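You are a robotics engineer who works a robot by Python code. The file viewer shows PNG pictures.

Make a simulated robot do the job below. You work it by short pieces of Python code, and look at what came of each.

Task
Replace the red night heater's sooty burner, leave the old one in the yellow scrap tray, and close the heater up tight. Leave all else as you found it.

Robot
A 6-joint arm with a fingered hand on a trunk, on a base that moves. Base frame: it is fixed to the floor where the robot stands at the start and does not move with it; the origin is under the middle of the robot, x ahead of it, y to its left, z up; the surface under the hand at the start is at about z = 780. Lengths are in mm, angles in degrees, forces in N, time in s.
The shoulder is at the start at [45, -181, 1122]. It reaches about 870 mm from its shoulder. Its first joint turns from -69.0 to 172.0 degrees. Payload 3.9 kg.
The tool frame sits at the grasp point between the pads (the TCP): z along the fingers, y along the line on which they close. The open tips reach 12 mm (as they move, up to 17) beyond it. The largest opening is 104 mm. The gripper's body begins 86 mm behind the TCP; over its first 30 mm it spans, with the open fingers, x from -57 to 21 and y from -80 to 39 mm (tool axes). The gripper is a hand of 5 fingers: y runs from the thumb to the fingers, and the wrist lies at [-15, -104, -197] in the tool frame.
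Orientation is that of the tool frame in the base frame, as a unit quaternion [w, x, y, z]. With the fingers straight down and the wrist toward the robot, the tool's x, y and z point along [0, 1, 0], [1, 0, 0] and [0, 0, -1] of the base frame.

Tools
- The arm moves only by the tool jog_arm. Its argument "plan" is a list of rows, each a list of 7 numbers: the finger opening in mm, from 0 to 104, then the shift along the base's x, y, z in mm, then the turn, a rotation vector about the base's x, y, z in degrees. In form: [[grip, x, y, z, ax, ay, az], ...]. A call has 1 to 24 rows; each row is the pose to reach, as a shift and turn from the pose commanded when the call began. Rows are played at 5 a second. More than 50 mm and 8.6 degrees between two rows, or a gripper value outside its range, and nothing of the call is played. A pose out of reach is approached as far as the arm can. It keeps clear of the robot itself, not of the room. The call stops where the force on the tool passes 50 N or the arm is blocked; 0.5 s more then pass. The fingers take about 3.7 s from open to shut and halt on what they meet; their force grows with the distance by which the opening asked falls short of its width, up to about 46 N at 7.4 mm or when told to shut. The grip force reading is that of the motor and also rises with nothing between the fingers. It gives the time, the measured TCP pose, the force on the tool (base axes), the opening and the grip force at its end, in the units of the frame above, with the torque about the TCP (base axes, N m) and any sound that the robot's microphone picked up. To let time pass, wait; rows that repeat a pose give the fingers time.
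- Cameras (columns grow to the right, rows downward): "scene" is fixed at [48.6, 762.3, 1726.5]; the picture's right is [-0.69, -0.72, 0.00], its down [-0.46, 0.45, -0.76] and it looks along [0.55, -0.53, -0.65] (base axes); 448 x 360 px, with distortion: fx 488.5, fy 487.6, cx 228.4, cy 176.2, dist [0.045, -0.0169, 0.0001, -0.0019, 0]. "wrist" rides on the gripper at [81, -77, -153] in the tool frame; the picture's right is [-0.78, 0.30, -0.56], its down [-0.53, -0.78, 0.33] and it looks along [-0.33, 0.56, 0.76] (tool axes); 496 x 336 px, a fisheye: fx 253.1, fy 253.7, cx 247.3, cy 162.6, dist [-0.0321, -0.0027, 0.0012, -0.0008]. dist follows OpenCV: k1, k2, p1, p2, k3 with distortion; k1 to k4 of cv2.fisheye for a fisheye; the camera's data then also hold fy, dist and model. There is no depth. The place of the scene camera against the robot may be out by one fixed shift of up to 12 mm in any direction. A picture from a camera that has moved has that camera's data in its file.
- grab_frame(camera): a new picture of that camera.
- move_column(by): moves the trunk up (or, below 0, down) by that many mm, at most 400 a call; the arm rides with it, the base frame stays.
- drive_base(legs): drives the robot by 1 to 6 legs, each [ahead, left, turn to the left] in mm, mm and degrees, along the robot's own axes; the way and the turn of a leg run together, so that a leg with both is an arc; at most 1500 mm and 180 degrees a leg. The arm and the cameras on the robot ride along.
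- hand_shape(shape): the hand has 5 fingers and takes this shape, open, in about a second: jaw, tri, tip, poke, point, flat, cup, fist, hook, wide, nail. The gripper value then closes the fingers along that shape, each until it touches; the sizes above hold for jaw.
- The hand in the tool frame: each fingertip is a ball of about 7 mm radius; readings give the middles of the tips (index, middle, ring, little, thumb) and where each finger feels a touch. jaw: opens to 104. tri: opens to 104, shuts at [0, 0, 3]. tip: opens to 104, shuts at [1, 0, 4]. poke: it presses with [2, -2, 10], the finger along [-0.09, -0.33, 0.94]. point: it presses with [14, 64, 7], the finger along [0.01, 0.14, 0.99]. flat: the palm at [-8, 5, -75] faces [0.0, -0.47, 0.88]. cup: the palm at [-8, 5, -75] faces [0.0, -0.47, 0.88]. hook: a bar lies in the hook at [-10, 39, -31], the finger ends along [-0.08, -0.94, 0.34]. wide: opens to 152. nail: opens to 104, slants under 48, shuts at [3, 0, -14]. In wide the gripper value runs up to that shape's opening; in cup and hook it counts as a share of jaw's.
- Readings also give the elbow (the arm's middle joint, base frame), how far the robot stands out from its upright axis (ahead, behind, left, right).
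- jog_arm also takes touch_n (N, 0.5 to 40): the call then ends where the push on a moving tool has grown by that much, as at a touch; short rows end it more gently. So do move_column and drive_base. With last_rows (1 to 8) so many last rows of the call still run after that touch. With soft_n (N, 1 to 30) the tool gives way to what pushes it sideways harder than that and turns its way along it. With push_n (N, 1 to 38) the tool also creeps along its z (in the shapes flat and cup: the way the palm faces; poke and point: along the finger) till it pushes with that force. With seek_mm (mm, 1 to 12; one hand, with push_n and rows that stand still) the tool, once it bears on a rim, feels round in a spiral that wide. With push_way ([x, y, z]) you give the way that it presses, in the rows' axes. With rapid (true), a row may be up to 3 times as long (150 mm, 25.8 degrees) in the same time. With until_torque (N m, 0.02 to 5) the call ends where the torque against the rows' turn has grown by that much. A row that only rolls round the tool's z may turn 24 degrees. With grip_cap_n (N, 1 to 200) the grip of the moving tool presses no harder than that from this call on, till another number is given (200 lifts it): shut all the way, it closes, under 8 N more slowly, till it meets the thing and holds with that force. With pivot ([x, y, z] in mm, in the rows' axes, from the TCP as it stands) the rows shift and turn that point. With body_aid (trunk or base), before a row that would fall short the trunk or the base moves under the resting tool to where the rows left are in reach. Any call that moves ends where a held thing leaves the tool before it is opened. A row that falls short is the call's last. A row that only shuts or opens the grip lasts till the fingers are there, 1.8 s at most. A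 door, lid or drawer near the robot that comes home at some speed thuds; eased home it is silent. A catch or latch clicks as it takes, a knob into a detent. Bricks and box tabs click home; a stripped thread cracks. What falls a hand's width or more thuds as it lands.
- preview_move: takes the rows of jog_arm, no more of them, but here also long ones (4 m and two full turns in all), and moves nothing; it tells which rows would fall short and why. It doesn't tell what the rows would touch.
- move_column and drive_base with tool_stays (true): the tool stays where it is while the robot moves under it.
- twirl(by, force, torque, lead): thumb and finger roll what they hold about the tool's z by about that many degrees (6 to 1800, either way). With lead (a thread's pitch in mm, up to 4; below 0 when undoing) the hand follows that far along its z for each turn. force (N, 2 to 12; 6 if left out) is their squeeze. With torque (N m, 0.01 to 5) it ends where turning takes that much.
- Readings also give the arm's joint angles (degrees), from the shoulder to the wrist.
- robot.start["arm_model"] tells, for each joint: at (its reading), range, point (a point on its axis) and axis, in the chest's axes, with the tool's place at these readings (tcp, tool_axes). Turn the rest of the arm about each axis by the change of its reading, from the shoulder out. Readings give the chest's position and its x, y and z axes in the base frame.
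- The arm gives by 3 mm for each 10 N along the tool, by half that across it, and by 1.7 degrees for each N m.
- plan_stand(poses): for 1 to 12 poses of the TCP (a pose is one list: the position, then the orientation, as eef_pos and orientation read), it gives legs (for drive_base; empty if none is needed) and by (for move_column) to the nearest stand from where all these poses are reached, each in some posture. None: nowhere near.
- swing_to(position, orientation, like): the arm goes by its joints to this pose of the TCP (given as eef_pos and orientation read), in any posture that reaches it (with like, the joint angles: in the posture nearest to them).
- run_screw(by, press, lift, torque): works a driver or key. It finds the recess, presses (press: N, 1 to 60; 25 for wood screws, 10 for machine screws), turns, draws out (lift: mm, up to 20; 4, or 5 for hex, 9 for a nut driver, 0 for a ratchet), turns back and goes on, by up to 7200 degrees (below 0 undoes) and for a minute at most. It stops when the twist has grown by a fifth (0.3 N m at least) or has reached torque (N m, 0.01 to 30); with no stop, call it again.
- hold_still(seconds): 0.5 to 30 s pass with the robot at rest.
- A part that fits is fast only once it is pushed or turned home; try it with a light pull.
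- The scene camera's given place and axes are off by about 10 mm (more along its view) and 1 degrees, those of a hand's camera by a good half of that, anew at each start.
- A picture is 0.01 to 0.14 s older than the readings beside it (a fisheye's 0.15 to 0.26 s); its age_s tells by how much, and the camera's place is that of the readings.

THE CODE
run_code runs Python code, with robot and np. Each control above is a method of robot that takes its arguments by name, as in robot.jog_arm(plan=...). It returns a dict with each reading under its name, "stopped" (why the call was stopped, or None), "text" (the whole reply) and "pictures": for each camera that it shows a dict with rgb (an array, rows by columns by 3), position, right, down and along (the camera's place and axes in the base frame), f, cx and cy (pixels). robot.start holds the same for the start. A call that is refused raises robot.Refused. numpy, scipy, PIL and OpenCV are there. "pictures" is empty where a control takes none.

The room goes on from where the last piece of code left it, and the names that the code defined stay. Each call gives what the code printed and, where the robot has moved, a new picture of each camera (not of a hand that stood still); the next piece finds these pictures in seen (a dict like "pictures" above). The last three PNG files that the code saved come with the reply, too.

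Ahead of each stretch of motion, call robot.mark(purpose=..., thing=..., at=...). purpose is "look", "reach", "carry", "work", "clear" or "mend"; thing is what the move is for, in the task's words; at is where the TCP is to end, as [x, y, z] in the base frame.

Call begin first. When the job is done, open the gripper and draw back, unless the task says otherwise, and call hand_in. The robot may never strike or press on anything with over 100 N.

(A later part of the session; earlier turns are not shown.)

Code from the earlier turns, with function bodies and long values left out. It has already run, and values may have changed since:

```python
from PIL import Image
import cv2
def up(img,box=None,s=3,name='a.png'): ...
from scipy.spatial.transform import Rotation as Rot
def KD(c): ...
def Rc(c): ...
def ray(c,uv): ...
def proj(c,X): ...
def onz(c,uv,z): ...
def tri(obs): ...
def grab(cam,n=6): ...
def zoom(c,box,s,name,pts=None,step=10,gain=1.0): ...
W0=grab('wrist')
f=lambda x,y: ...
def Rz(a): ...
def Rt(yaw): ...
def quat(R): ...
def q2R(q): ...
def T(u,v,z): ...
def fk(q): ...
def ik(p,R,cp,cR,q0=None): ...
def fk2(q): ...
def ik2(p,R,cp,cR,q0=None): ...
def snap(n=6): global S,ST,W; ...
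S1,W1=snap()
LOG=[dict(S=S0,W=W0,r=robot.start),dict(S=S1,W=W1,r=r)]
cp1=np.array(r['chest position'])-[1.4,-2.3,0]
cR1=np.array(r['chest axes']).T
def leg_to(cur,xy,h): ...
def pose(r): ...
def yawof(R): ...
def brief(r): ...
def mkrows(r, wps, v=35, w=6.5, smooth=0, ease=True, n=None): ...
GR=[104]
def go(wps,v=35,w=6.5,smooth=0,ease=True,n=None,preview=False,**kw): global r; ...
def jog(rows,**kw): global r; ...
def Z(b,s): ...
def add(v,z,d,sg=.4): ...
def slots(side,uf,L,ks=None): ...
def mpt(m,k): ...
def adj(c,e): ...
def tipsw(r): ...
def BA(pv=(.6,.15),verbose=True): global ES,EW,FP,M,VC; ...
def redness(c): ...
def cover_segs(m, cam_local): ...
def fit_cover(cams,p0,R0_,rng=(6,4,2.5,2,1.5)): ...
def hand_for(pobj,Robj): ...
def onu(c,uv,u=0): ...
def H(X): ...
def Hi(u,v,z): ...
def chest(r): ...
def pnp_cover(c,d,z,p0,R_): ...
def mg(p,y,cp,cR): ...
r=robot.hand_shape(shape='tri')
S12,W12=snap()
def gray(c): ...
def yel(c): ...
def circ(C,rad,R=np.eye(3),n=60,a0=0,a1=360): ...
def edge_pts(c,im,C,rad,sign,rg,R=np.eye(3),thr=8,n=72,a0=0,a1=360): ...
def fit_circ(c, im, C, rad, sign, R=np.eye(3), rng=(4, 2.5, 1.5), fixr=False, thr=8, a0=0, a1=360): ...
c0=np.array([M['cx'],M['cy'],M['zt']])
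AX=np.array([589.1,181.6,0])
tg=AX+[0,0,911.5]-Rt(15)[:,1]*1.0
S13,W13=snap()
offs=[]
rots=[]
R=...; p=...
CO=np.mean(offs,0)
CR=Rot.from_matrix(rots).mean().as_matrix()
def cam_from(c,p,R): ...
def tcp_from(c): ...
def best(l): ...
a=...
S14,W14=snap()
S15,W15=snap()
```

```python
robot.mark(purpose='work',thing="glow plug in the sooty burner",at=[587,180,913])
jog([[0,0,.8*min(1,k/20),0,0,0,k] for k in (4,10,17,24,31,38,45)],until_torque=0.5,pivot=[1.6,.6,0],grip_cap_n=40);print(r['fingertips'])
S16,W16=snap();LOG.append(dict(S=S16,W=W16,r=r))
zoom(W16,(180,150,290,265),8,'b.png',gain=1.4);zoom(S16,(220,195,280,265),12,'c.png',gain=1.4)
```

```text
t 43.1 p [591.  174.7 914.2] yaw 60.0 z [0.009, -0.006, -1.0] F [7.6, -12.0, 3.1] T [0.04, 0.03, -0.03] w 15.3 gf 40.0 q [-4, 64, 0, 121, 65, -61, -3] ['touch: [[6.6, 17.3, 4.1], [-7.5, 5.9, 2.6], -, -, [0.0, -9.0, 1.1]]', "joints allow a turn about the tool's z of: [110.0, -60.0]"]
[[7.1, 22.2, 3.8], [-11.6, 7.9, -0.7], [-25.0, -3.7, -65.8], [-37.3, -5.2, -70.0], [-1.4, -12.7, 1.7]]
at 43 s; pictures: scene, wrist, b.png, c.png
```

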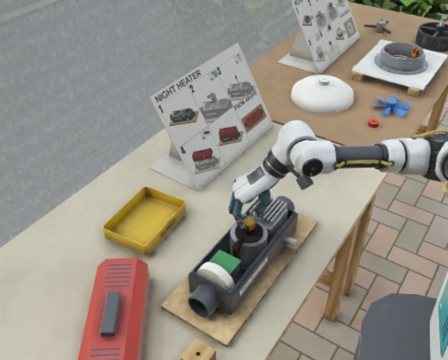

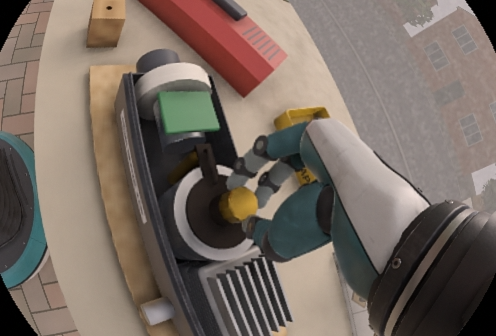

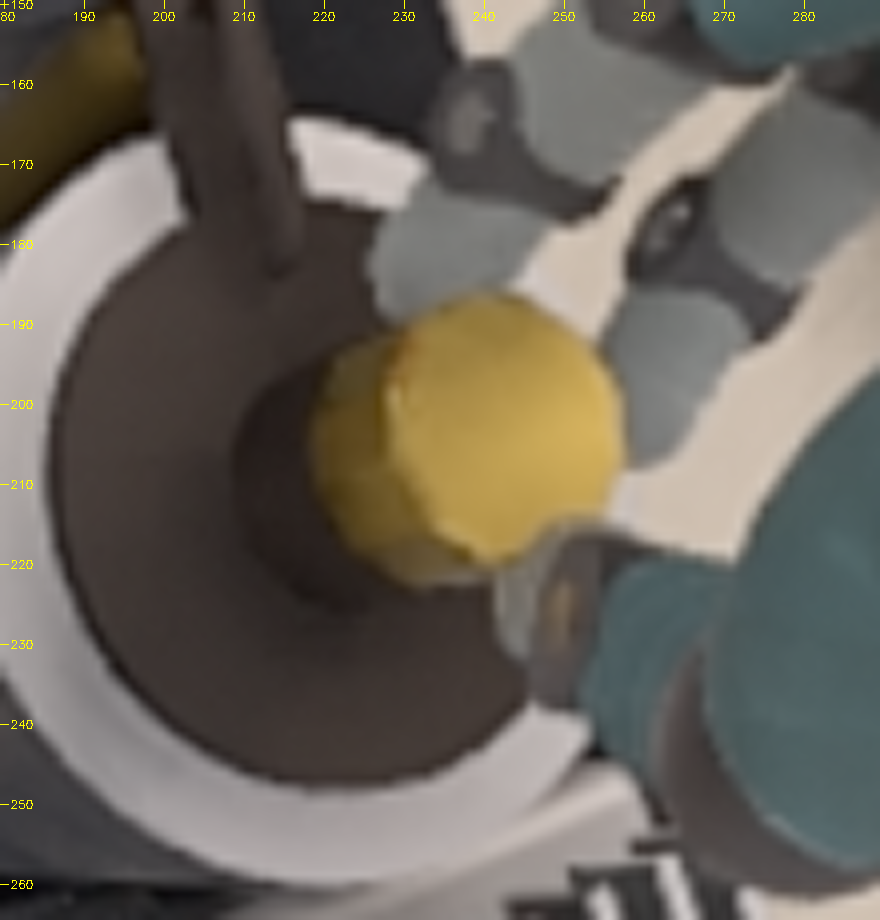

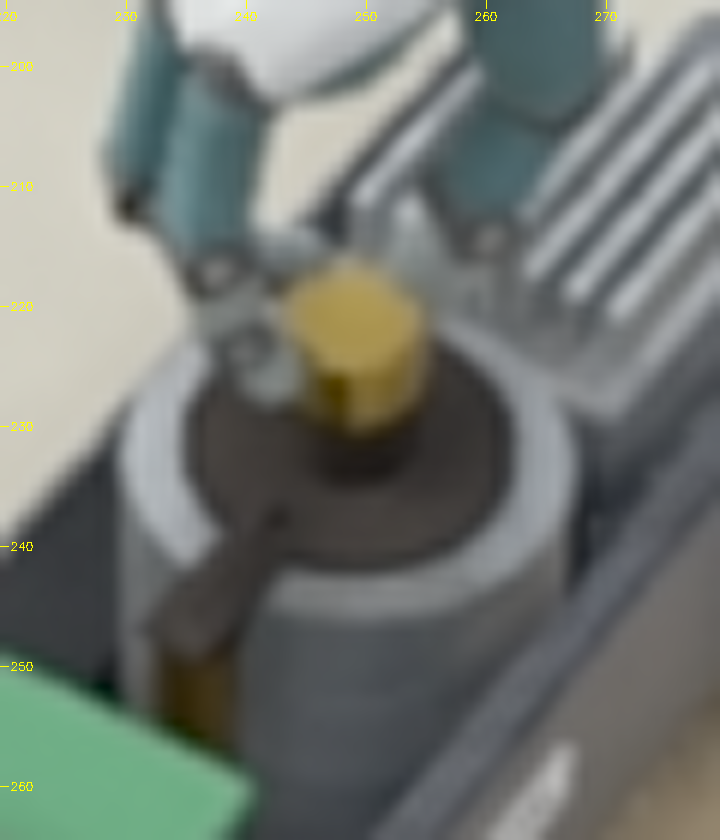

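```python
def wcam(l): return adj(cam_from(l['W'],*pose(l['r'])),EW)
def rect(c,C,half,s=10,R=None,gain=1.4):
    R=Rz(12.4) if R is None else R
    g=np.arange(-half,half,1/s);uu,vv=np.meshgrid(-g,-g,indexing='ij')
    X=np.c_[uu.ravel(),vv.ravel(),0*uu.ravel()]@R.T+C;u=proj(c,X).astype(np.float32).reshape(len(g),len(g),2)
    o=cv2.remap(c['rgb'].astype(np.float32),u[...,0],u[...,1],cv2.INTER_CUBIC)
    return np.clip(255*(np.clip(o,0,255)/255)**(1/gain),0,255).astype(np.uint8)
ims=[]
for l in LOG[-5:]:
    c=wcam(l);a=fit_circ(c,yel(c),AX+[0,0,916],13,1);b=fit_circ(c,gray(c),AX+[0,0,878.3],44,1);print(a[0],a[1],b[0],b[1]);ims.append(rect(c,a[0]+[2,-2,0],22,10))
Image.fromarray(np.vstack([np.hstack(ims[:3]),np.hstack(ims[3:]+[ims[0]*0])])).save('a.png')
zoom(W1,(255,20,345,100),12,'b.png');zoom(W0,(290,0,380,75),12,'c.png')
```

```text
[588.78 182.95 916.  ] 13.32020180429873 [589.13 182.18 878.3 ] 44.00662956442008
[585.75 180.45 916.  ] 13.633891923256222 [586.44 180.12 878.3 ] 43.80309747675367
[587.92 182.78 916.  ] 13.243383073225111 [588.45 182.01 878.3 ] 43.918328334037874
[588.08 181.39 916.  ] 13.09554934566803 [588.72 180.41 878.3 ] 44.096478285901924
[587.87 178.5  916.  ] 13.190382117878494 [588.55 178.64 878.3 ] 44.13076510423476
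at 43 s; pictures: a.png, b.png, c.png
```

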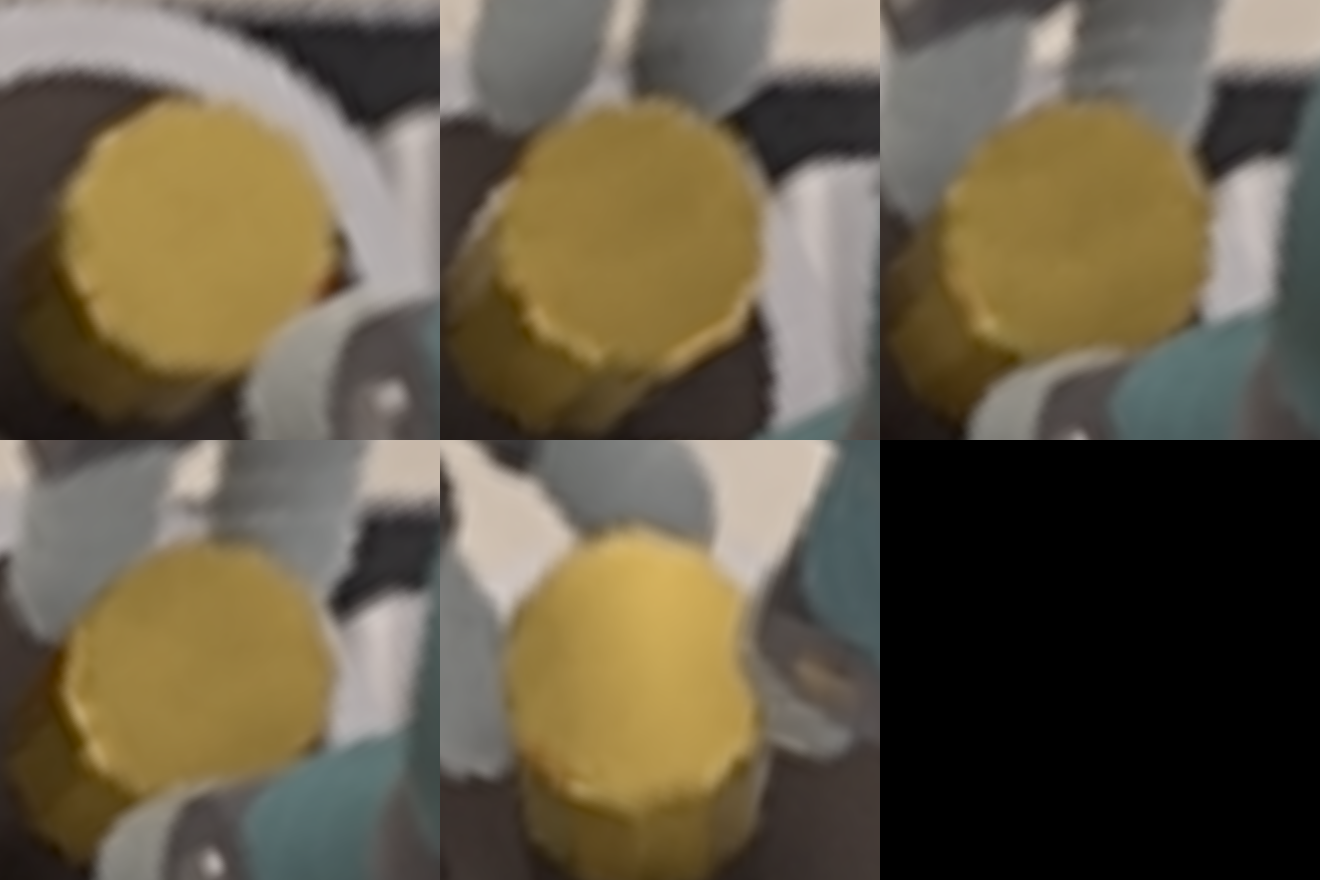

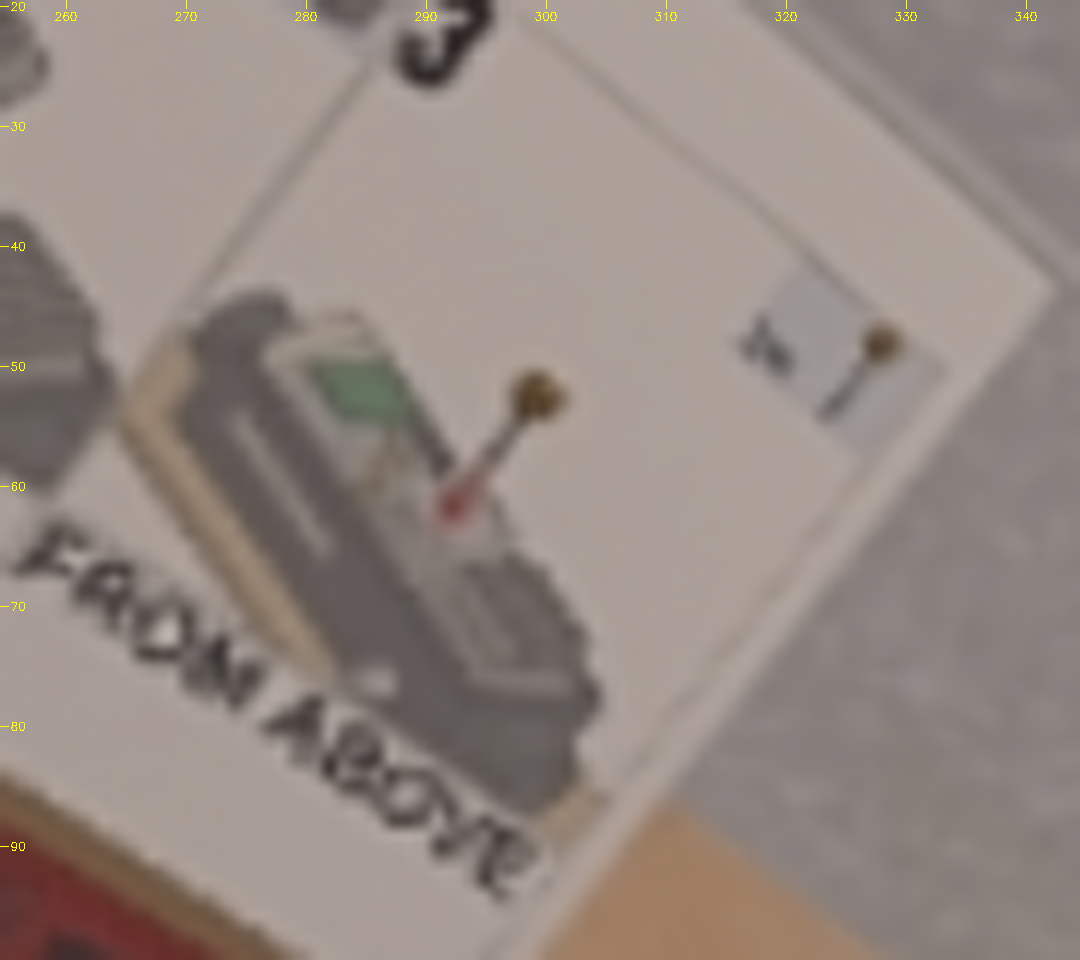

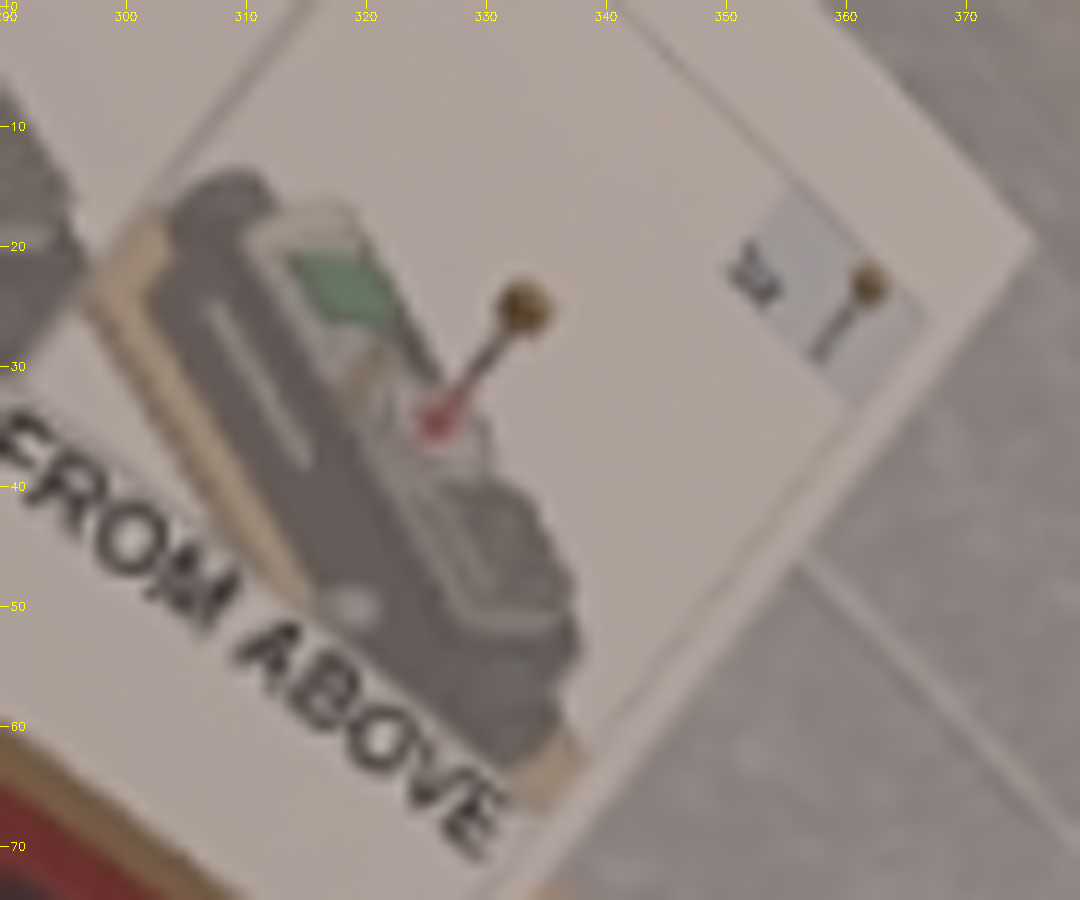

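```python
robot.mark(purpose='reach',thing="glow plug in the sooty burner",at=[587.5,181,912])
d=np.array([-2,3.5,-1.5])
jog([[42,0,0,0,0,0,0]]+[[46,*(d*min(1,k/20)),0,0,-k] for k in (6,14,22,30,37,42)])
r=robot.hand_shape(shape='tip');GR[0]=104;brief(r);print(r['fingertips'])
def look():
    s,w=snap();LOG.append(dict(S=s,W=w,r=r));return adj(s,ES),wcam(LOG[-1])
def plug_rel(c,zz=916):
    p,R=pose(r);a=fit_circ(c,yel(c),AX+[0,0,zz],13,1);b=fit_circ(c,gray(c),AX+[0,0,878.3],44,1);print('cap',a[0],round(a[1],2),'ring',b[0],round(b[1],2),'tool',R.T@(a[0]-p),R.T@(b[0]-p));return a[0],b[0]
Sa,Wa=look();plug_rel(Wa)
```

```text
t 46.2 p [585.7 184.1 913.2] yaw 18.1 z [-0.005, 0.004, -1.0] F [-0.1, 0.4, 0.6] T [0.0, 0.0, -0.01] w 46.3 gf 0.2 q [1, 36, 0, 128, 22, -87, 31] ["joints allow a turn about the tool's z of: [70.0, -110.0]"]
t 47.1 p [584.5 184.6 914.3] yaw 18.1 z [-0.006, -0.001, -1.0] F [-0.4, 0.2, -0.9] T [0.0, -0.01, 0.01] w 104.0 gf 0.2 q [1, 36, 0, 128, 22, -87, 31] []
[[-0.6, 59.7, 1.9], [-8.8, -3.7, -42.3], [-24.5, -6.6, -55.3], [-37.2, -7.4, -61.6], [1.0, -58.6, 2.7]]
cap [586.25 180.28 916.  ] 14.25 ring [586.16 180.33 878.3 ] 45.08 tool [-4.65  0.31 -1.71] [-4.61  0.46 35.99]
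at 47 s; pictures: scene, wrist
```

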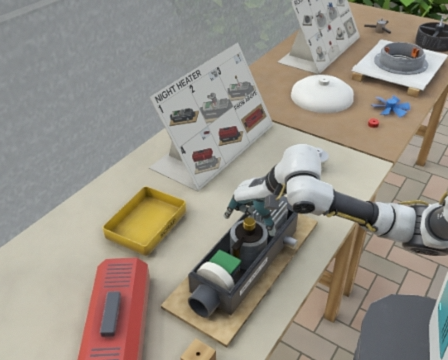

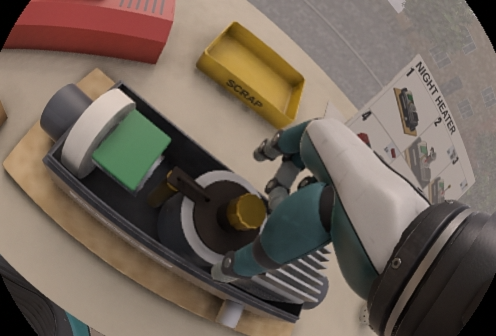

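```python
a=fit_circ(Wa,yel(Wa),[586.2,180.3,916],13,1,rng=(3,2,1.5,1.5));b=fit_circ(Wa,gray(Wa),[586.2,180.3,878.3],44,1,rng=(5,3,2,1.5));print(a[0],a[1],a[3],b[0],b[1],b[3])
zoom(Wa,(160,140,290,275),8,'a.png',pts=np.r_[a[2],b[2]],gain=1.4)
```

```text
[586.25 180.28 916.  ] 14.250327044541466 0.1673111561664875 [586.16 180.33 878.3 ] 45.07305694185396 0.1225780328438617
at 47 s; pictures: a.png
```

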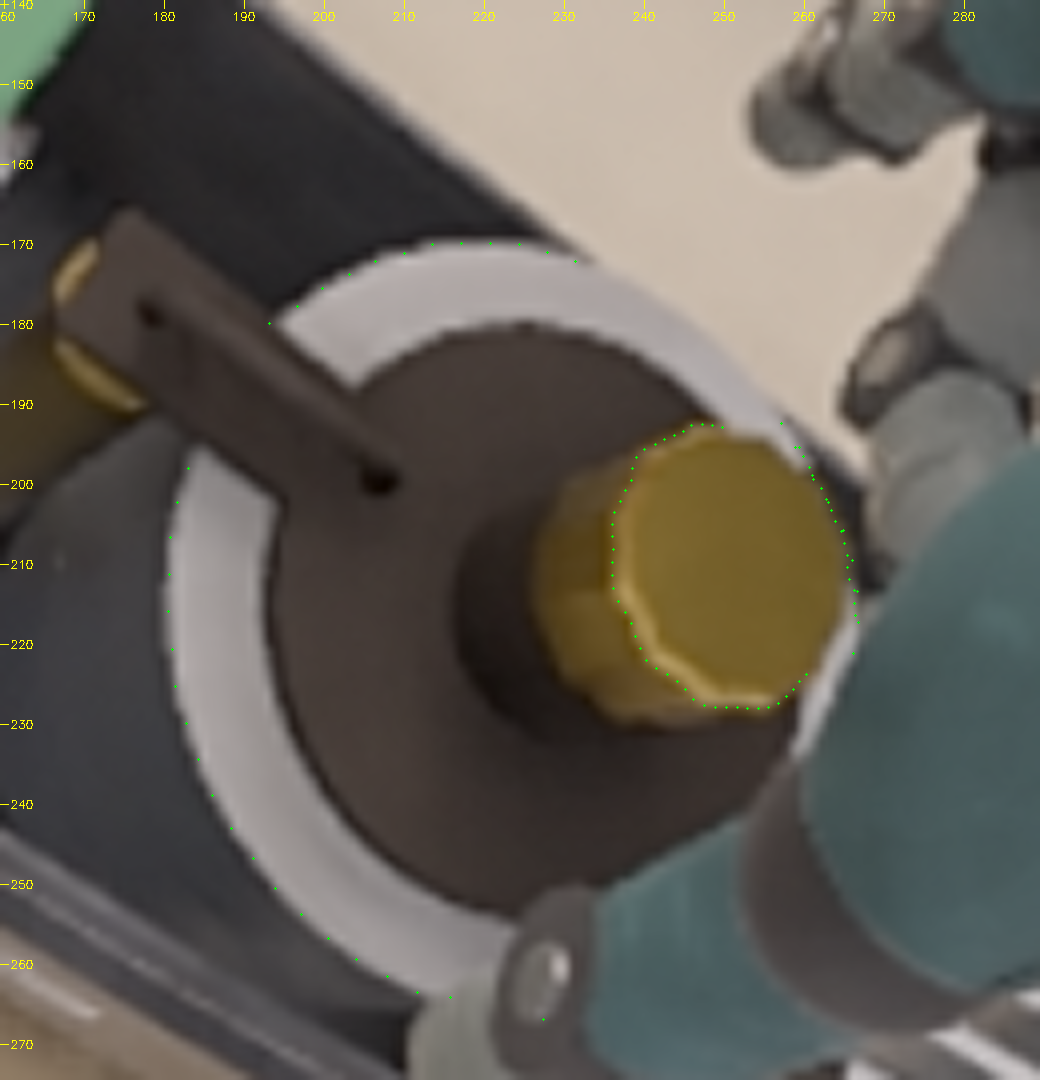

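```python
jog([[70,1.0,-3,-1,0,0,0],[45,1.4,-4.2,-1.3,0,0,0],[32,1.4,-4.2,-1.3,0,0,0]]);print(r['fingertips'])
Sa,Wa=look();plug_rel(Wa)
robot.mark(purpose='work',thing="glow plug in the sooty burner",at=[587.5,181,916])
r=robot.twirl(by=-540,lead=-1.5,force=8);brief(r);print(r['fingertips'])
Sa,Wa=look();plug_rel(Wa)
zoom(Wa,(180,150,290,265),8,'b.png',gain=1.4);zoom(Sa,(220,195,280,265),12,'c.png',gain=1.4)
```

```text
t 49.1 p [586.7 179.5 912.6] yaw 18.1 z [-0.007, -0.003, -1.0] F [1.1, -0.2, 0.4] T [0.0, 0.04, -0.02] w 32.8 gf 0.1 q [0, 38, 0, 127, 23, -86, 32] ["joints allow a turn about the tool's z of: [70.0, -110.0]"]
[[0.4, 24.2, 3.8], [-9.2, -4.0, -47.1], [-24.9, -7.7, -55.0], [-35.6, -7.6, -61.5], [0.0, -23.4, 3.1]]
cap [588.03 181.65 916.  ] 13.89 ring [588.15 181.4  878.3 ] 44.13 tool [ 1.63  1.91 -3.41] [ 1.36  2.21 34.28]
t 113.6 p [587.7 181.3 914.3] yaw 78.3 z [0.005, 0.012, -1.0] F [-0.3, -0.6, -0.2] T [0.0, 0.01, -0.02] w 32.5 gf 0.1 q [3, 61, 0, 115, 80, -69, -28] ['mean force: [-0.24, 0.36, 0.28]', 'fingers rolled: -540.0', 'strokes: 7']
[[-0.5, 22.3, 3.8], [-7.3, -3.3, -49.9], [-24.8, -6.9, -55.9], [-37.2, -7.7, -63.1], [1.1, -24.1, 2.9]]
cap [588.7  182.04 916.  ] 13.8 ring [588.09 181.83 878.3 ] 44.04 tool [-0.83  0.94 -1.69] [-0.18  0.15 36.01]
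at 114 s; pictures: scene, wrist, b.png, c.png
```

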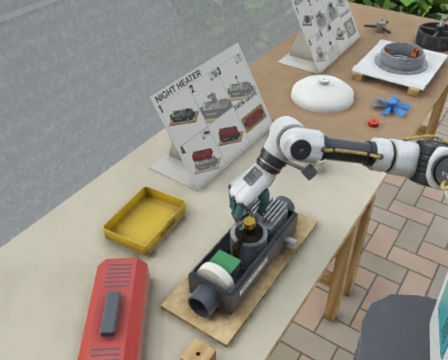

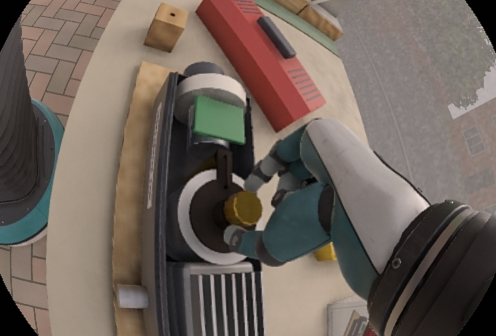

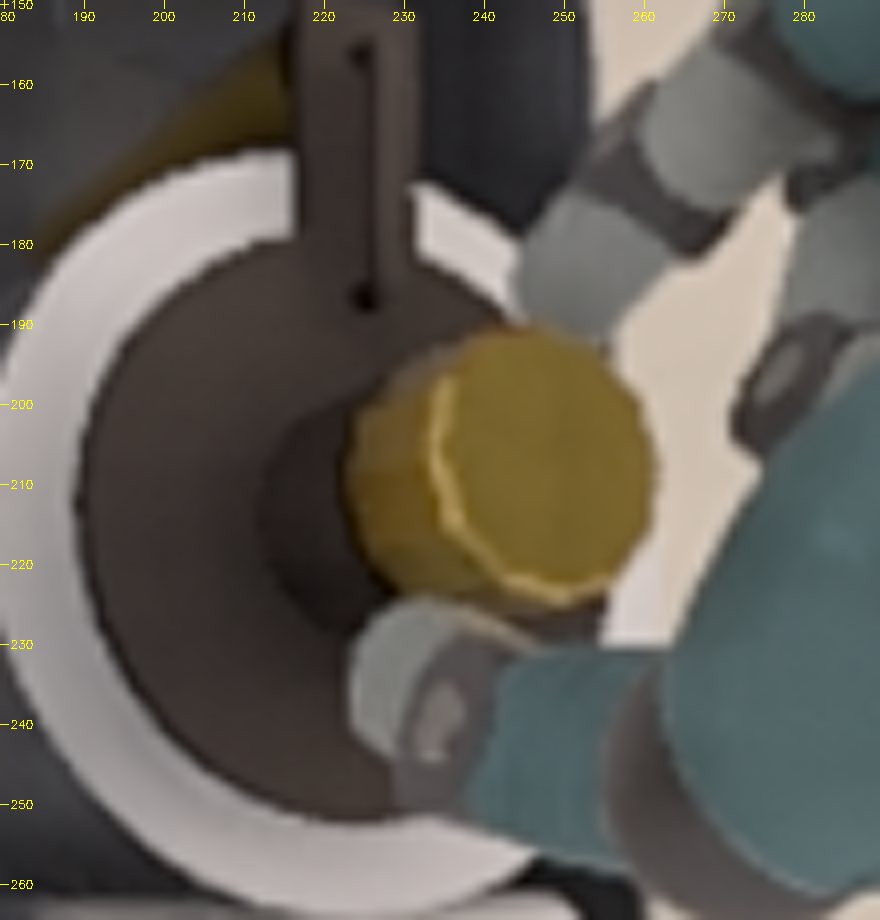

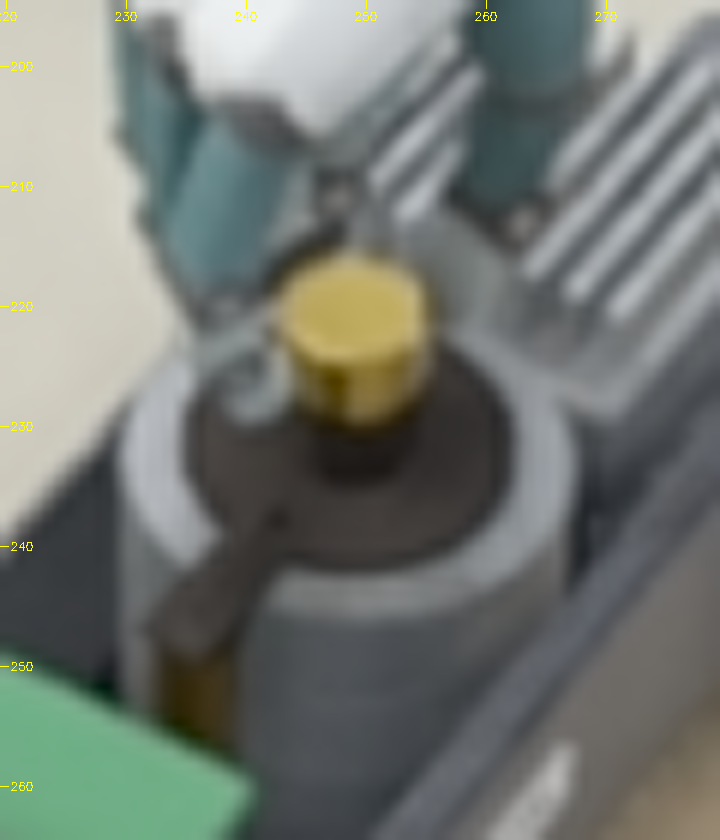

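```python
def cap_scene(c):
    a=fit_circ(c,yel(c),AX+[0,0,917],13.5,1,rng=(2,1.5,1,1));return proj(c,a[0]),onu(c,proj(c,a[0]))
print(cap_scene(adj(S12,ES)),cap_scene(Sa))
r=robot.twirl(by=-1080,lead=-1.4,force=8);brief(r);print(r['fingertips'])
Sa,Wa=look();plug_rel(Wa,921)
zoom(Wa,(180,150,290,265),8,'b.png',gain=1.4);zoom(Sa,(220,195,280,265),12,'c.png',gain=1.4)
```

```text
(array([248.74, 221.1 ]), array([588.96, 182.66, 915.94])) (array([248.9 , 220.46]), array([589.09, 182.07, 917.53]))
t 177.6 p [586.3 183.1 915. ] yaw 108.9 z [-0.003, 0.028, -1.0] F [0.6, 0.8, -0.1] T [0.01, 0.0, -0.01] w 33.0 gf 0.1 q [18, 50, 0, 102, 89, -96, -60] ['mean force: [-0.67, -0.11, -0.49]', 'fingers rolled: -510.0', 'strokes: 6']
[[-0.2, 22.8, 4.2], [-7.8, -5.0, -49.2], [-26.0, -6.4, -57.1], [-37.5, -7.6, -65.5], [-0.3, -23.9, 2.6]]
cap [585.82 181.3  921.  ] 13.54 ring [586.73 183.01 878.3 ] 43.75 tool [ 0.99 -1.38 -6.05] [-0.13 -1.23 36.68]
at 178 s; pictures: scene, wrist, b.png, c.png
```

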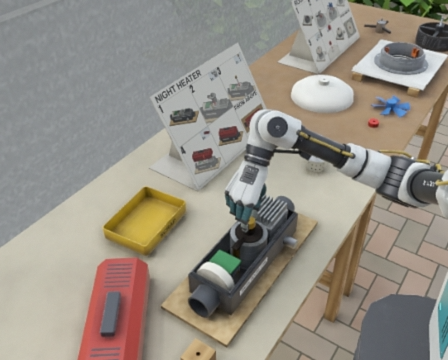

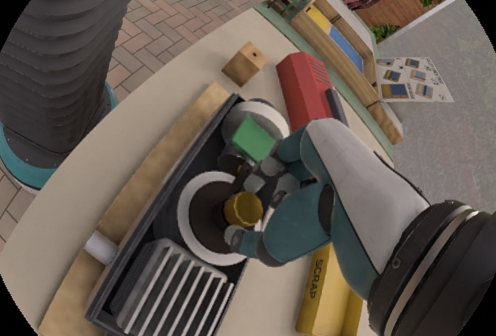

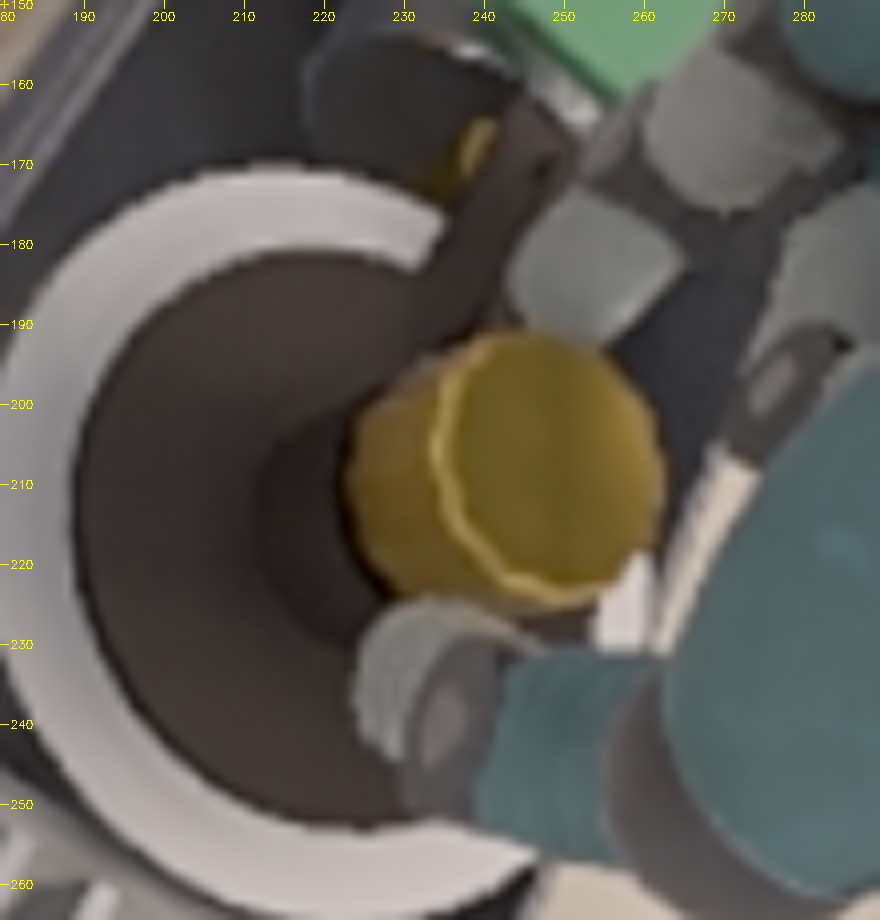

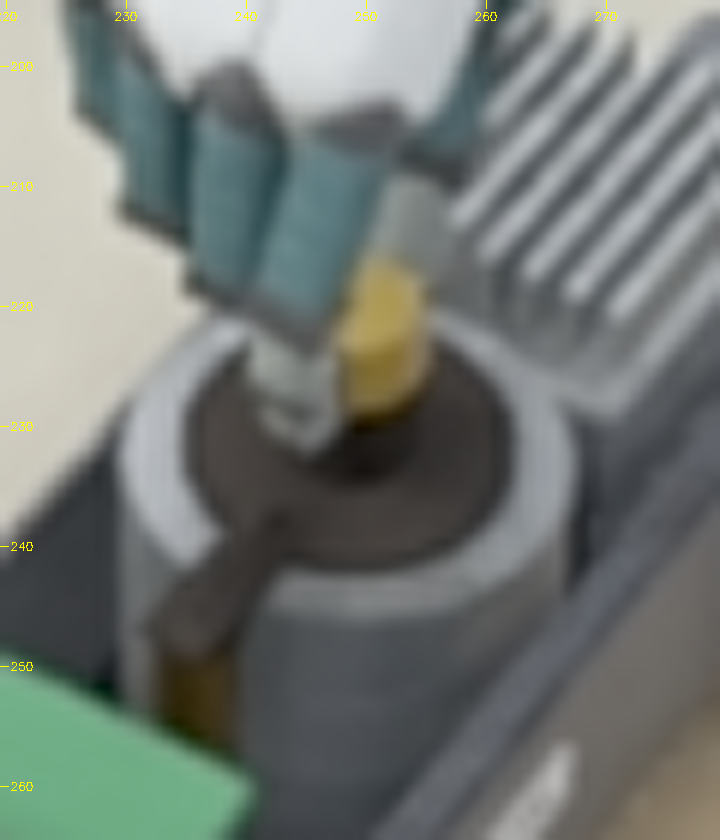

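```python
def cap_z(c,z0):
    b=fit_circ(c,gray(c),AX+[0,0,878.3],44,1,rng=(5,3,2,1.5));a=fit_circ(c,yel(c),np.r_[b[0][:2],z0],13.4,1,rng=(5,3,2,1.5))
    d=a[0]-c['position'];t=d[:2]@(b[0]-c['position'])[:2]/(d[:2]@d[:2]);X=c['position']+t*d;p,R=pose(r)
    print('cap',X,round(a[1]*t,2),'ring',b[0],round(b[1],2),'cap in tool',R.T@(X-p));return X
r=robot.twirl(by=-720,lead=-1.1,force=8);brief(r);print(r['fingertips'])
Sa,Wa=look();cap_z(Wa,r['eef_pos'][2]+3.5)
zoom(Wa,(180,150,290,265),8,'b.png',gain=1.4);zoom(Sa,(220,195,280,265),12,'c.png',gain=1.4)
```

```text
t 239.7 p [588.1 181.8 923.7] yaw 108.6 z [-0.008, 0.035, -0.999] F [-1.5, -0.4, -0.8] T [-0.03, -0.02, 0.03] w 19.7 gf 7.9 q [19, 51, 0, 102, 90, -96, -60] ['touch: [[-0.4, 13.3, 4.3], -, -, -, [-0.7, -13.0, 2.7]]', 'fingers rolled: -480.0', 'strokes: 6', 'stopped: it has come off its thread and is still held']
[[-0.3, 17.3, 4.3], [-8.3, -1.7, -59.0], [-24.8, -4.5, -65.9], [-37.7, -6.4, -69.9], [-0.3, -19.6, 2.6]]
cap [587.88 182.25 926.39] 13.61 ring [587.32 182.52 878.3 ] 44.07 cap in tool [ 0.06  0.59 -2.67]
at 240 s; pictures: scene, wrist, b.png, c.png
```

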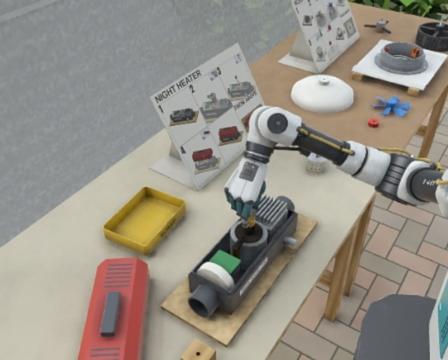

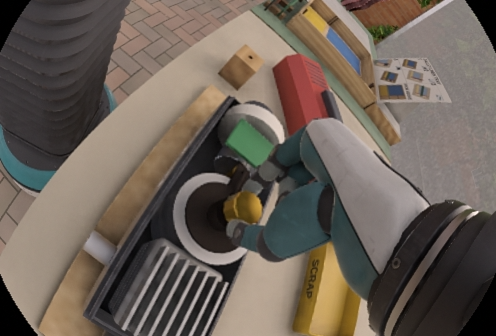

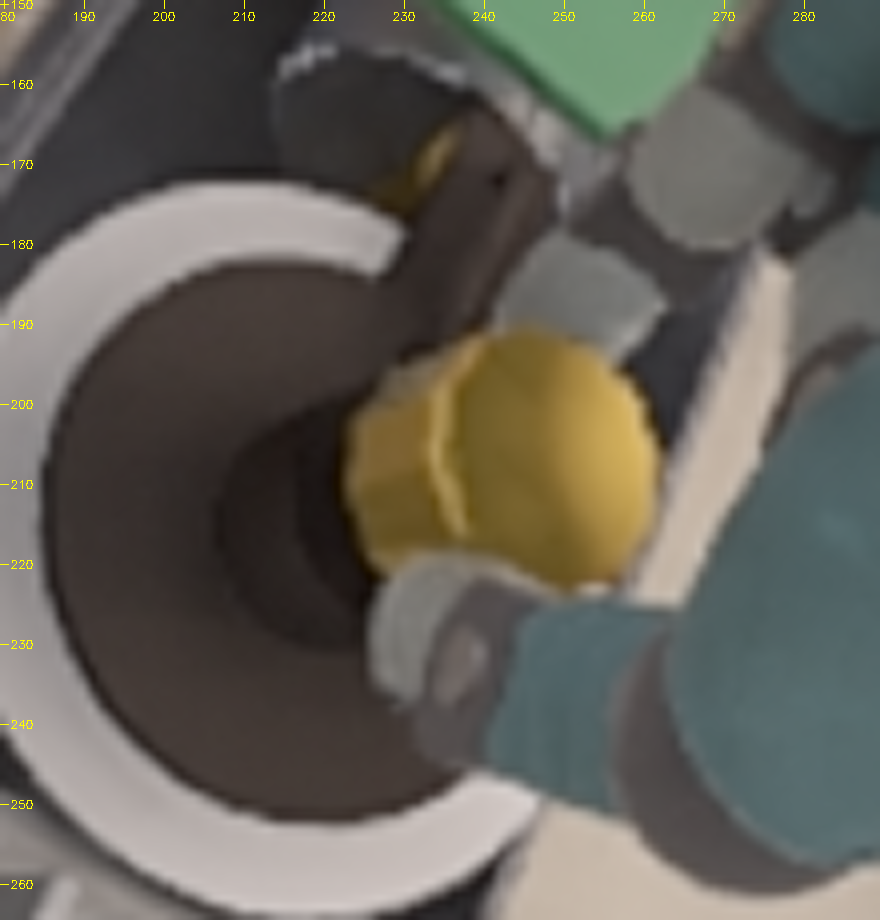

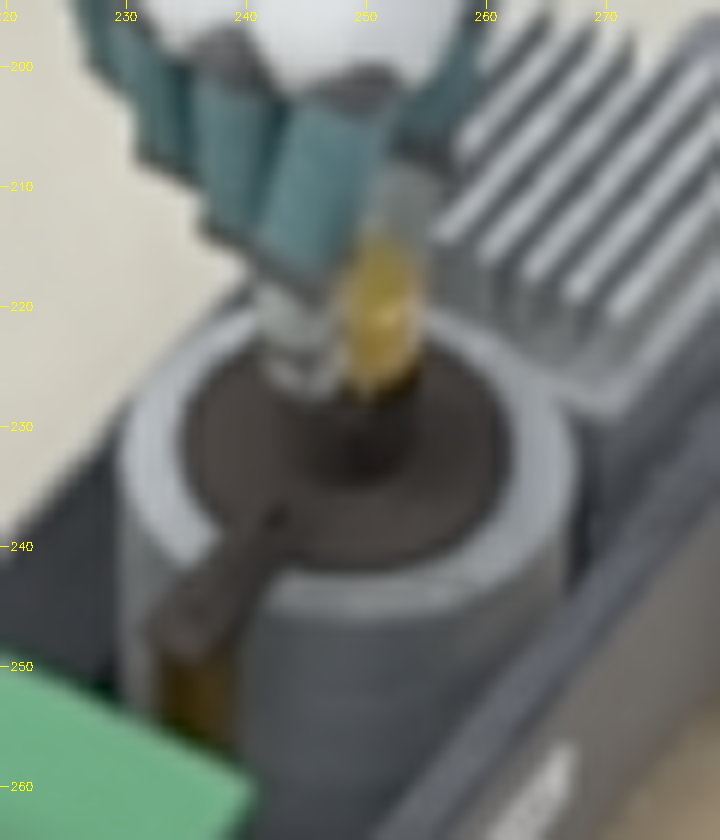

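```python
GR[0]=0;p,R=pose(r)
print(robot.preview_move(plan=[[0,0,0,k,0,0,0] for k in range(10,121,10)])['text'])
print(robot.preview_move(plan=[[0,0,0,k,0,0,-k*.3] for k in range(10,121,10)])['text'])
for y in(108,90,70):print([ik2(p+[0,0,k],Rt(y),*chest(r),r['joint angles'])[0].round() for k in(60,100)])
```

```text
every row is in reach
fingertips at the last pose, as now bent (base frame): [[581.0, 198.0, 1041.0], [595.0, 180.0, 1103.0], [612.0, 182.0, 1110.0], [624.0, 185.0, 1114.0], [593.0, 163.0, 1041.0]]
would fall short: row 12 (row 12: the arm can't take that pose from this posture; short by 9.0 mm and 3.0 degrees; another posture of the arm reaches the last pose; with body_aid the robot looks for a place from which the rows are in reach)
fingertips at the last pose, as now bent (base frame): [[592.0, 198.0, 1041.0], [593.0, 175.0, 1103.0], [608.0, 167.0, 1110.0], [619.0, 162.0, 1114.0], [581.0, 163.0, 1041.0]]
[array([  25.,   53.,    0.,  105.,   93., -101.,  -52.]), array([  30.,   55.,    0.,  105.,   96., -104.,  -48.])]
[array([ 16.,  63.,   0., 112.,  92., -83., -36.]), array([ 20.,  65.,   0., 113.,  95., -86., -33.])]
[array([  2.,  76.,   0., 121.,  85., -61., -11.]), array([  5.,  83.,   0., 122.,  91., -60., -10.])]
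at 240 s; pictures: scene, wrist
```

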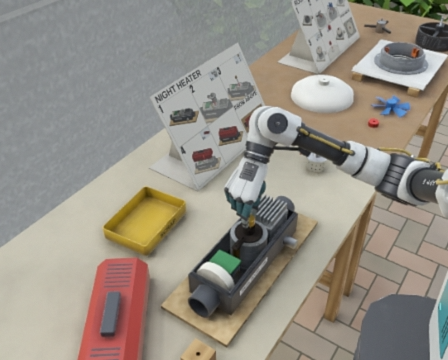

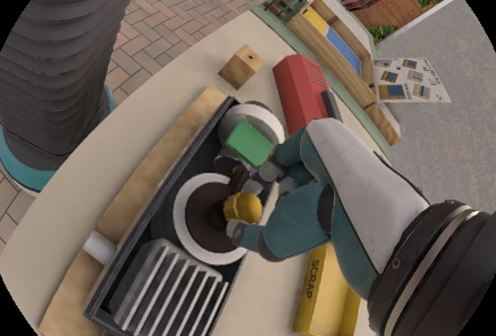

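```python
robot.mark(purpose='carry',thing="glow plug",at=[456,460,852])
jog([[0,0,0,k,0,0,0] for k in (3,8,14,21,28,35,42,49,56,63,70)],grip_cap_n=12,touch_n=8)
Sa,Wa=look()
zoom(Wa,(165,160,280,265),9,'b.png',gain=1.5);zoom(Sa,(220,175,280,255),12,'c.png',gain=1.4)
```

```text
t 243.0 p [587.3 182.5 993. ] yaw 108.8 z [-0.004, 0.034, -0.999] F [0.3, 0.6, -1.0] T [-0.02, 0.03, -0.01] w 20.0 gf 11.7 q [25, 56, 0, 105, 97, -99, -52] ['touch: [[0.4, 12.6, 3.7], -, -, -, [0.5, -12.8, 2.8]]', "joints allow a turn about the tool's z of: [30.0, -10.0]"]
at 243 s; pictures: scene, wrist, b.png, c.png
```

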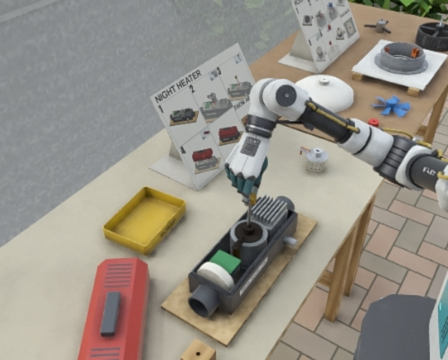

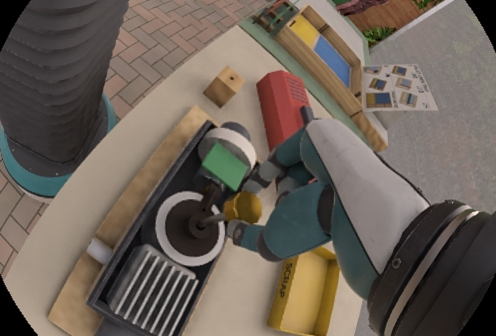

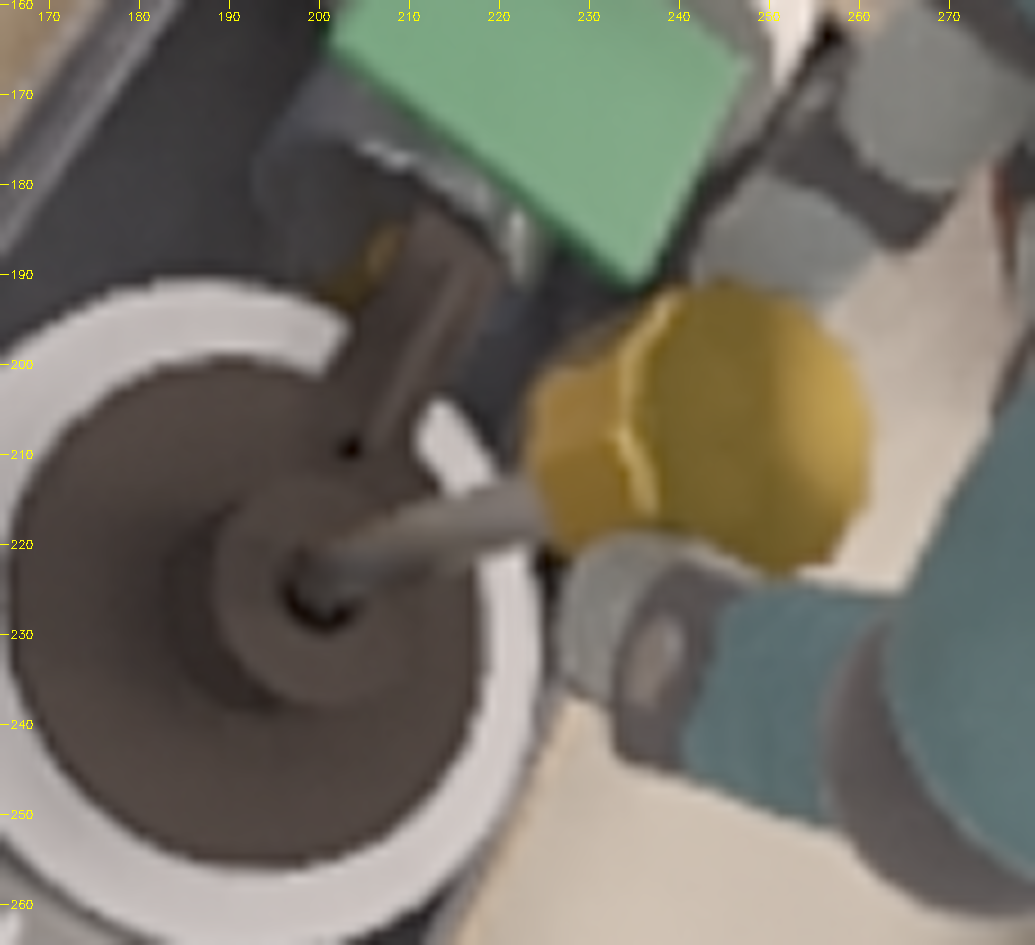

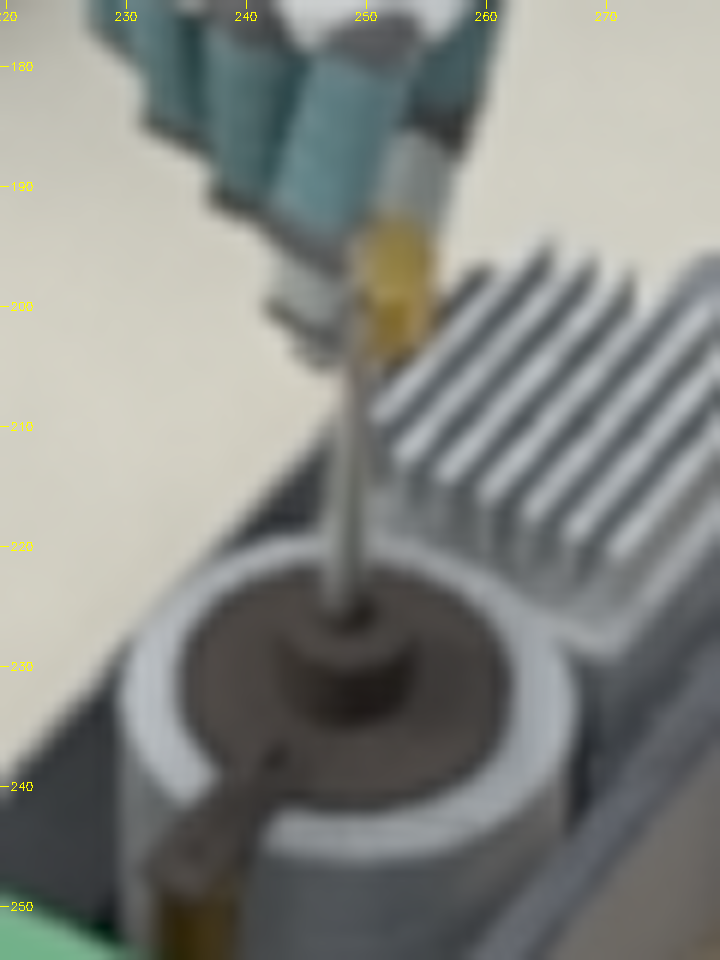

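```python
jog([[0,0,0,k,0,0,0] for k in (5,13,22)])
Sa,Wa=look()
zoom(Wa,(165,160,280,265),9,'b.png',gain=1.5);zoom(Sa,(220,170,280,250),12,'c.png',gain=1.4)
blk=FP['blk'];bxy=np.r_[r['robot x, y, heading'][:2],0];print(r['robot x, y, heading'],chest(r))
for hd in (44,48,52):
  for y in (60,75,90):
    print(hd,y,[(lambda o:(o[0].round().tolist(),round(o[1])))(ik2(np.r_[blk[:2],zz],Rt(y),bxy+Rz(hd)@cp1,Rz(hd)@cR1)) for zz in (880,960)])
```

```text
t 244.0 p [ 586.   180.4 1015.1] yaw 108.8 z [-0.008, 0.033, -0.999] F [-0.2, -0.7, -0.5] T [0.0, -0.03, 0.02] w 20.0 gf 11.5 q [28, 57, 0, 105, 99, -101, -50] ['touch: [[-0.1, 13.5, 4.4], -, -, -, [-0.4, -13.8, 2.8]]', "joints allow a turn about the tool's z of: [30.0, -10.0]"]
[42.6, 277.7, 29.6] (array([  31.6,  264.6, 1237.7]), array([[ 0.87, -0.49,  0.03],
       [ 0.49,  0.87,  0.02],
       [-0.04,  0.  ,  1.  ]]))
44 60 [([8.0, -13.0, 0.0, 125.0, -2.0, -95.0, -20.0], 10), ([18.0, -16.0, 0.0, 131.0, -6.0, -111.0, -20.0], 4)]
44 75 [([9.0, -5.0, 0.0, 125.0, 13.0, -100.0, -26.0], 15), ([19.0, -6.0, 0.0, 131.0, 13.0, -115.0, -22.0], 0)]
44 90 [([11.0, 2.0, 0.0, 123.0, 28.0, -103.0, -32.0], 12), ([20.0, 3.0, 0.0, 130.0, 32.0, -115.0, -24.0], -6)]
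48 60 [([5.0, -7.0, 0.0, 128.0, 1.0, -95.0, -13.0], 16), ([16.0, -8.0, 0.0, 134.0, -1.0, -112.0, -13.0], 3)]
48 75 [([6.0, 2.0, 0.0, 128.0, 18.0, -97.0, -19.0], 16), ([16.0, 3.0, 0.0, 135.0, 20.0, -113.0, -13.0], 2)]
48 90 [([7.0, 10.0, 0.0, 127.0, 33.0, -99.0, -25.0], 16), ([16.0, 13.0, 0.0, 133.0, 39.0, -111.0, -15.0], 4)]
52 60 [([2.0, 0.0, 0.0, 131.0, 5.0, -94.0, -6.0], 13), ([13.0, 0.0, 0.0, 138.0, 5.0, -112.0, -4.0], 3)]
52 75 [([1.0, 11.0, 0.0, 132.0, 22.0, -94.0, -11.0], 12), ([11.0, 14.0, 0.0, 139.0, 28.0, -109.0, -3.0], 5)]
52 90 [([2.0, 19.0, 0.0, 130.0, 38.0, -93.0, -18.0], 14), ([11.0, 26.0, 0.0, 137.0, 47.0, -102.0, -6.0], 7)]
at 244 s; pictures: scene, wrist, b.png, c.png
```

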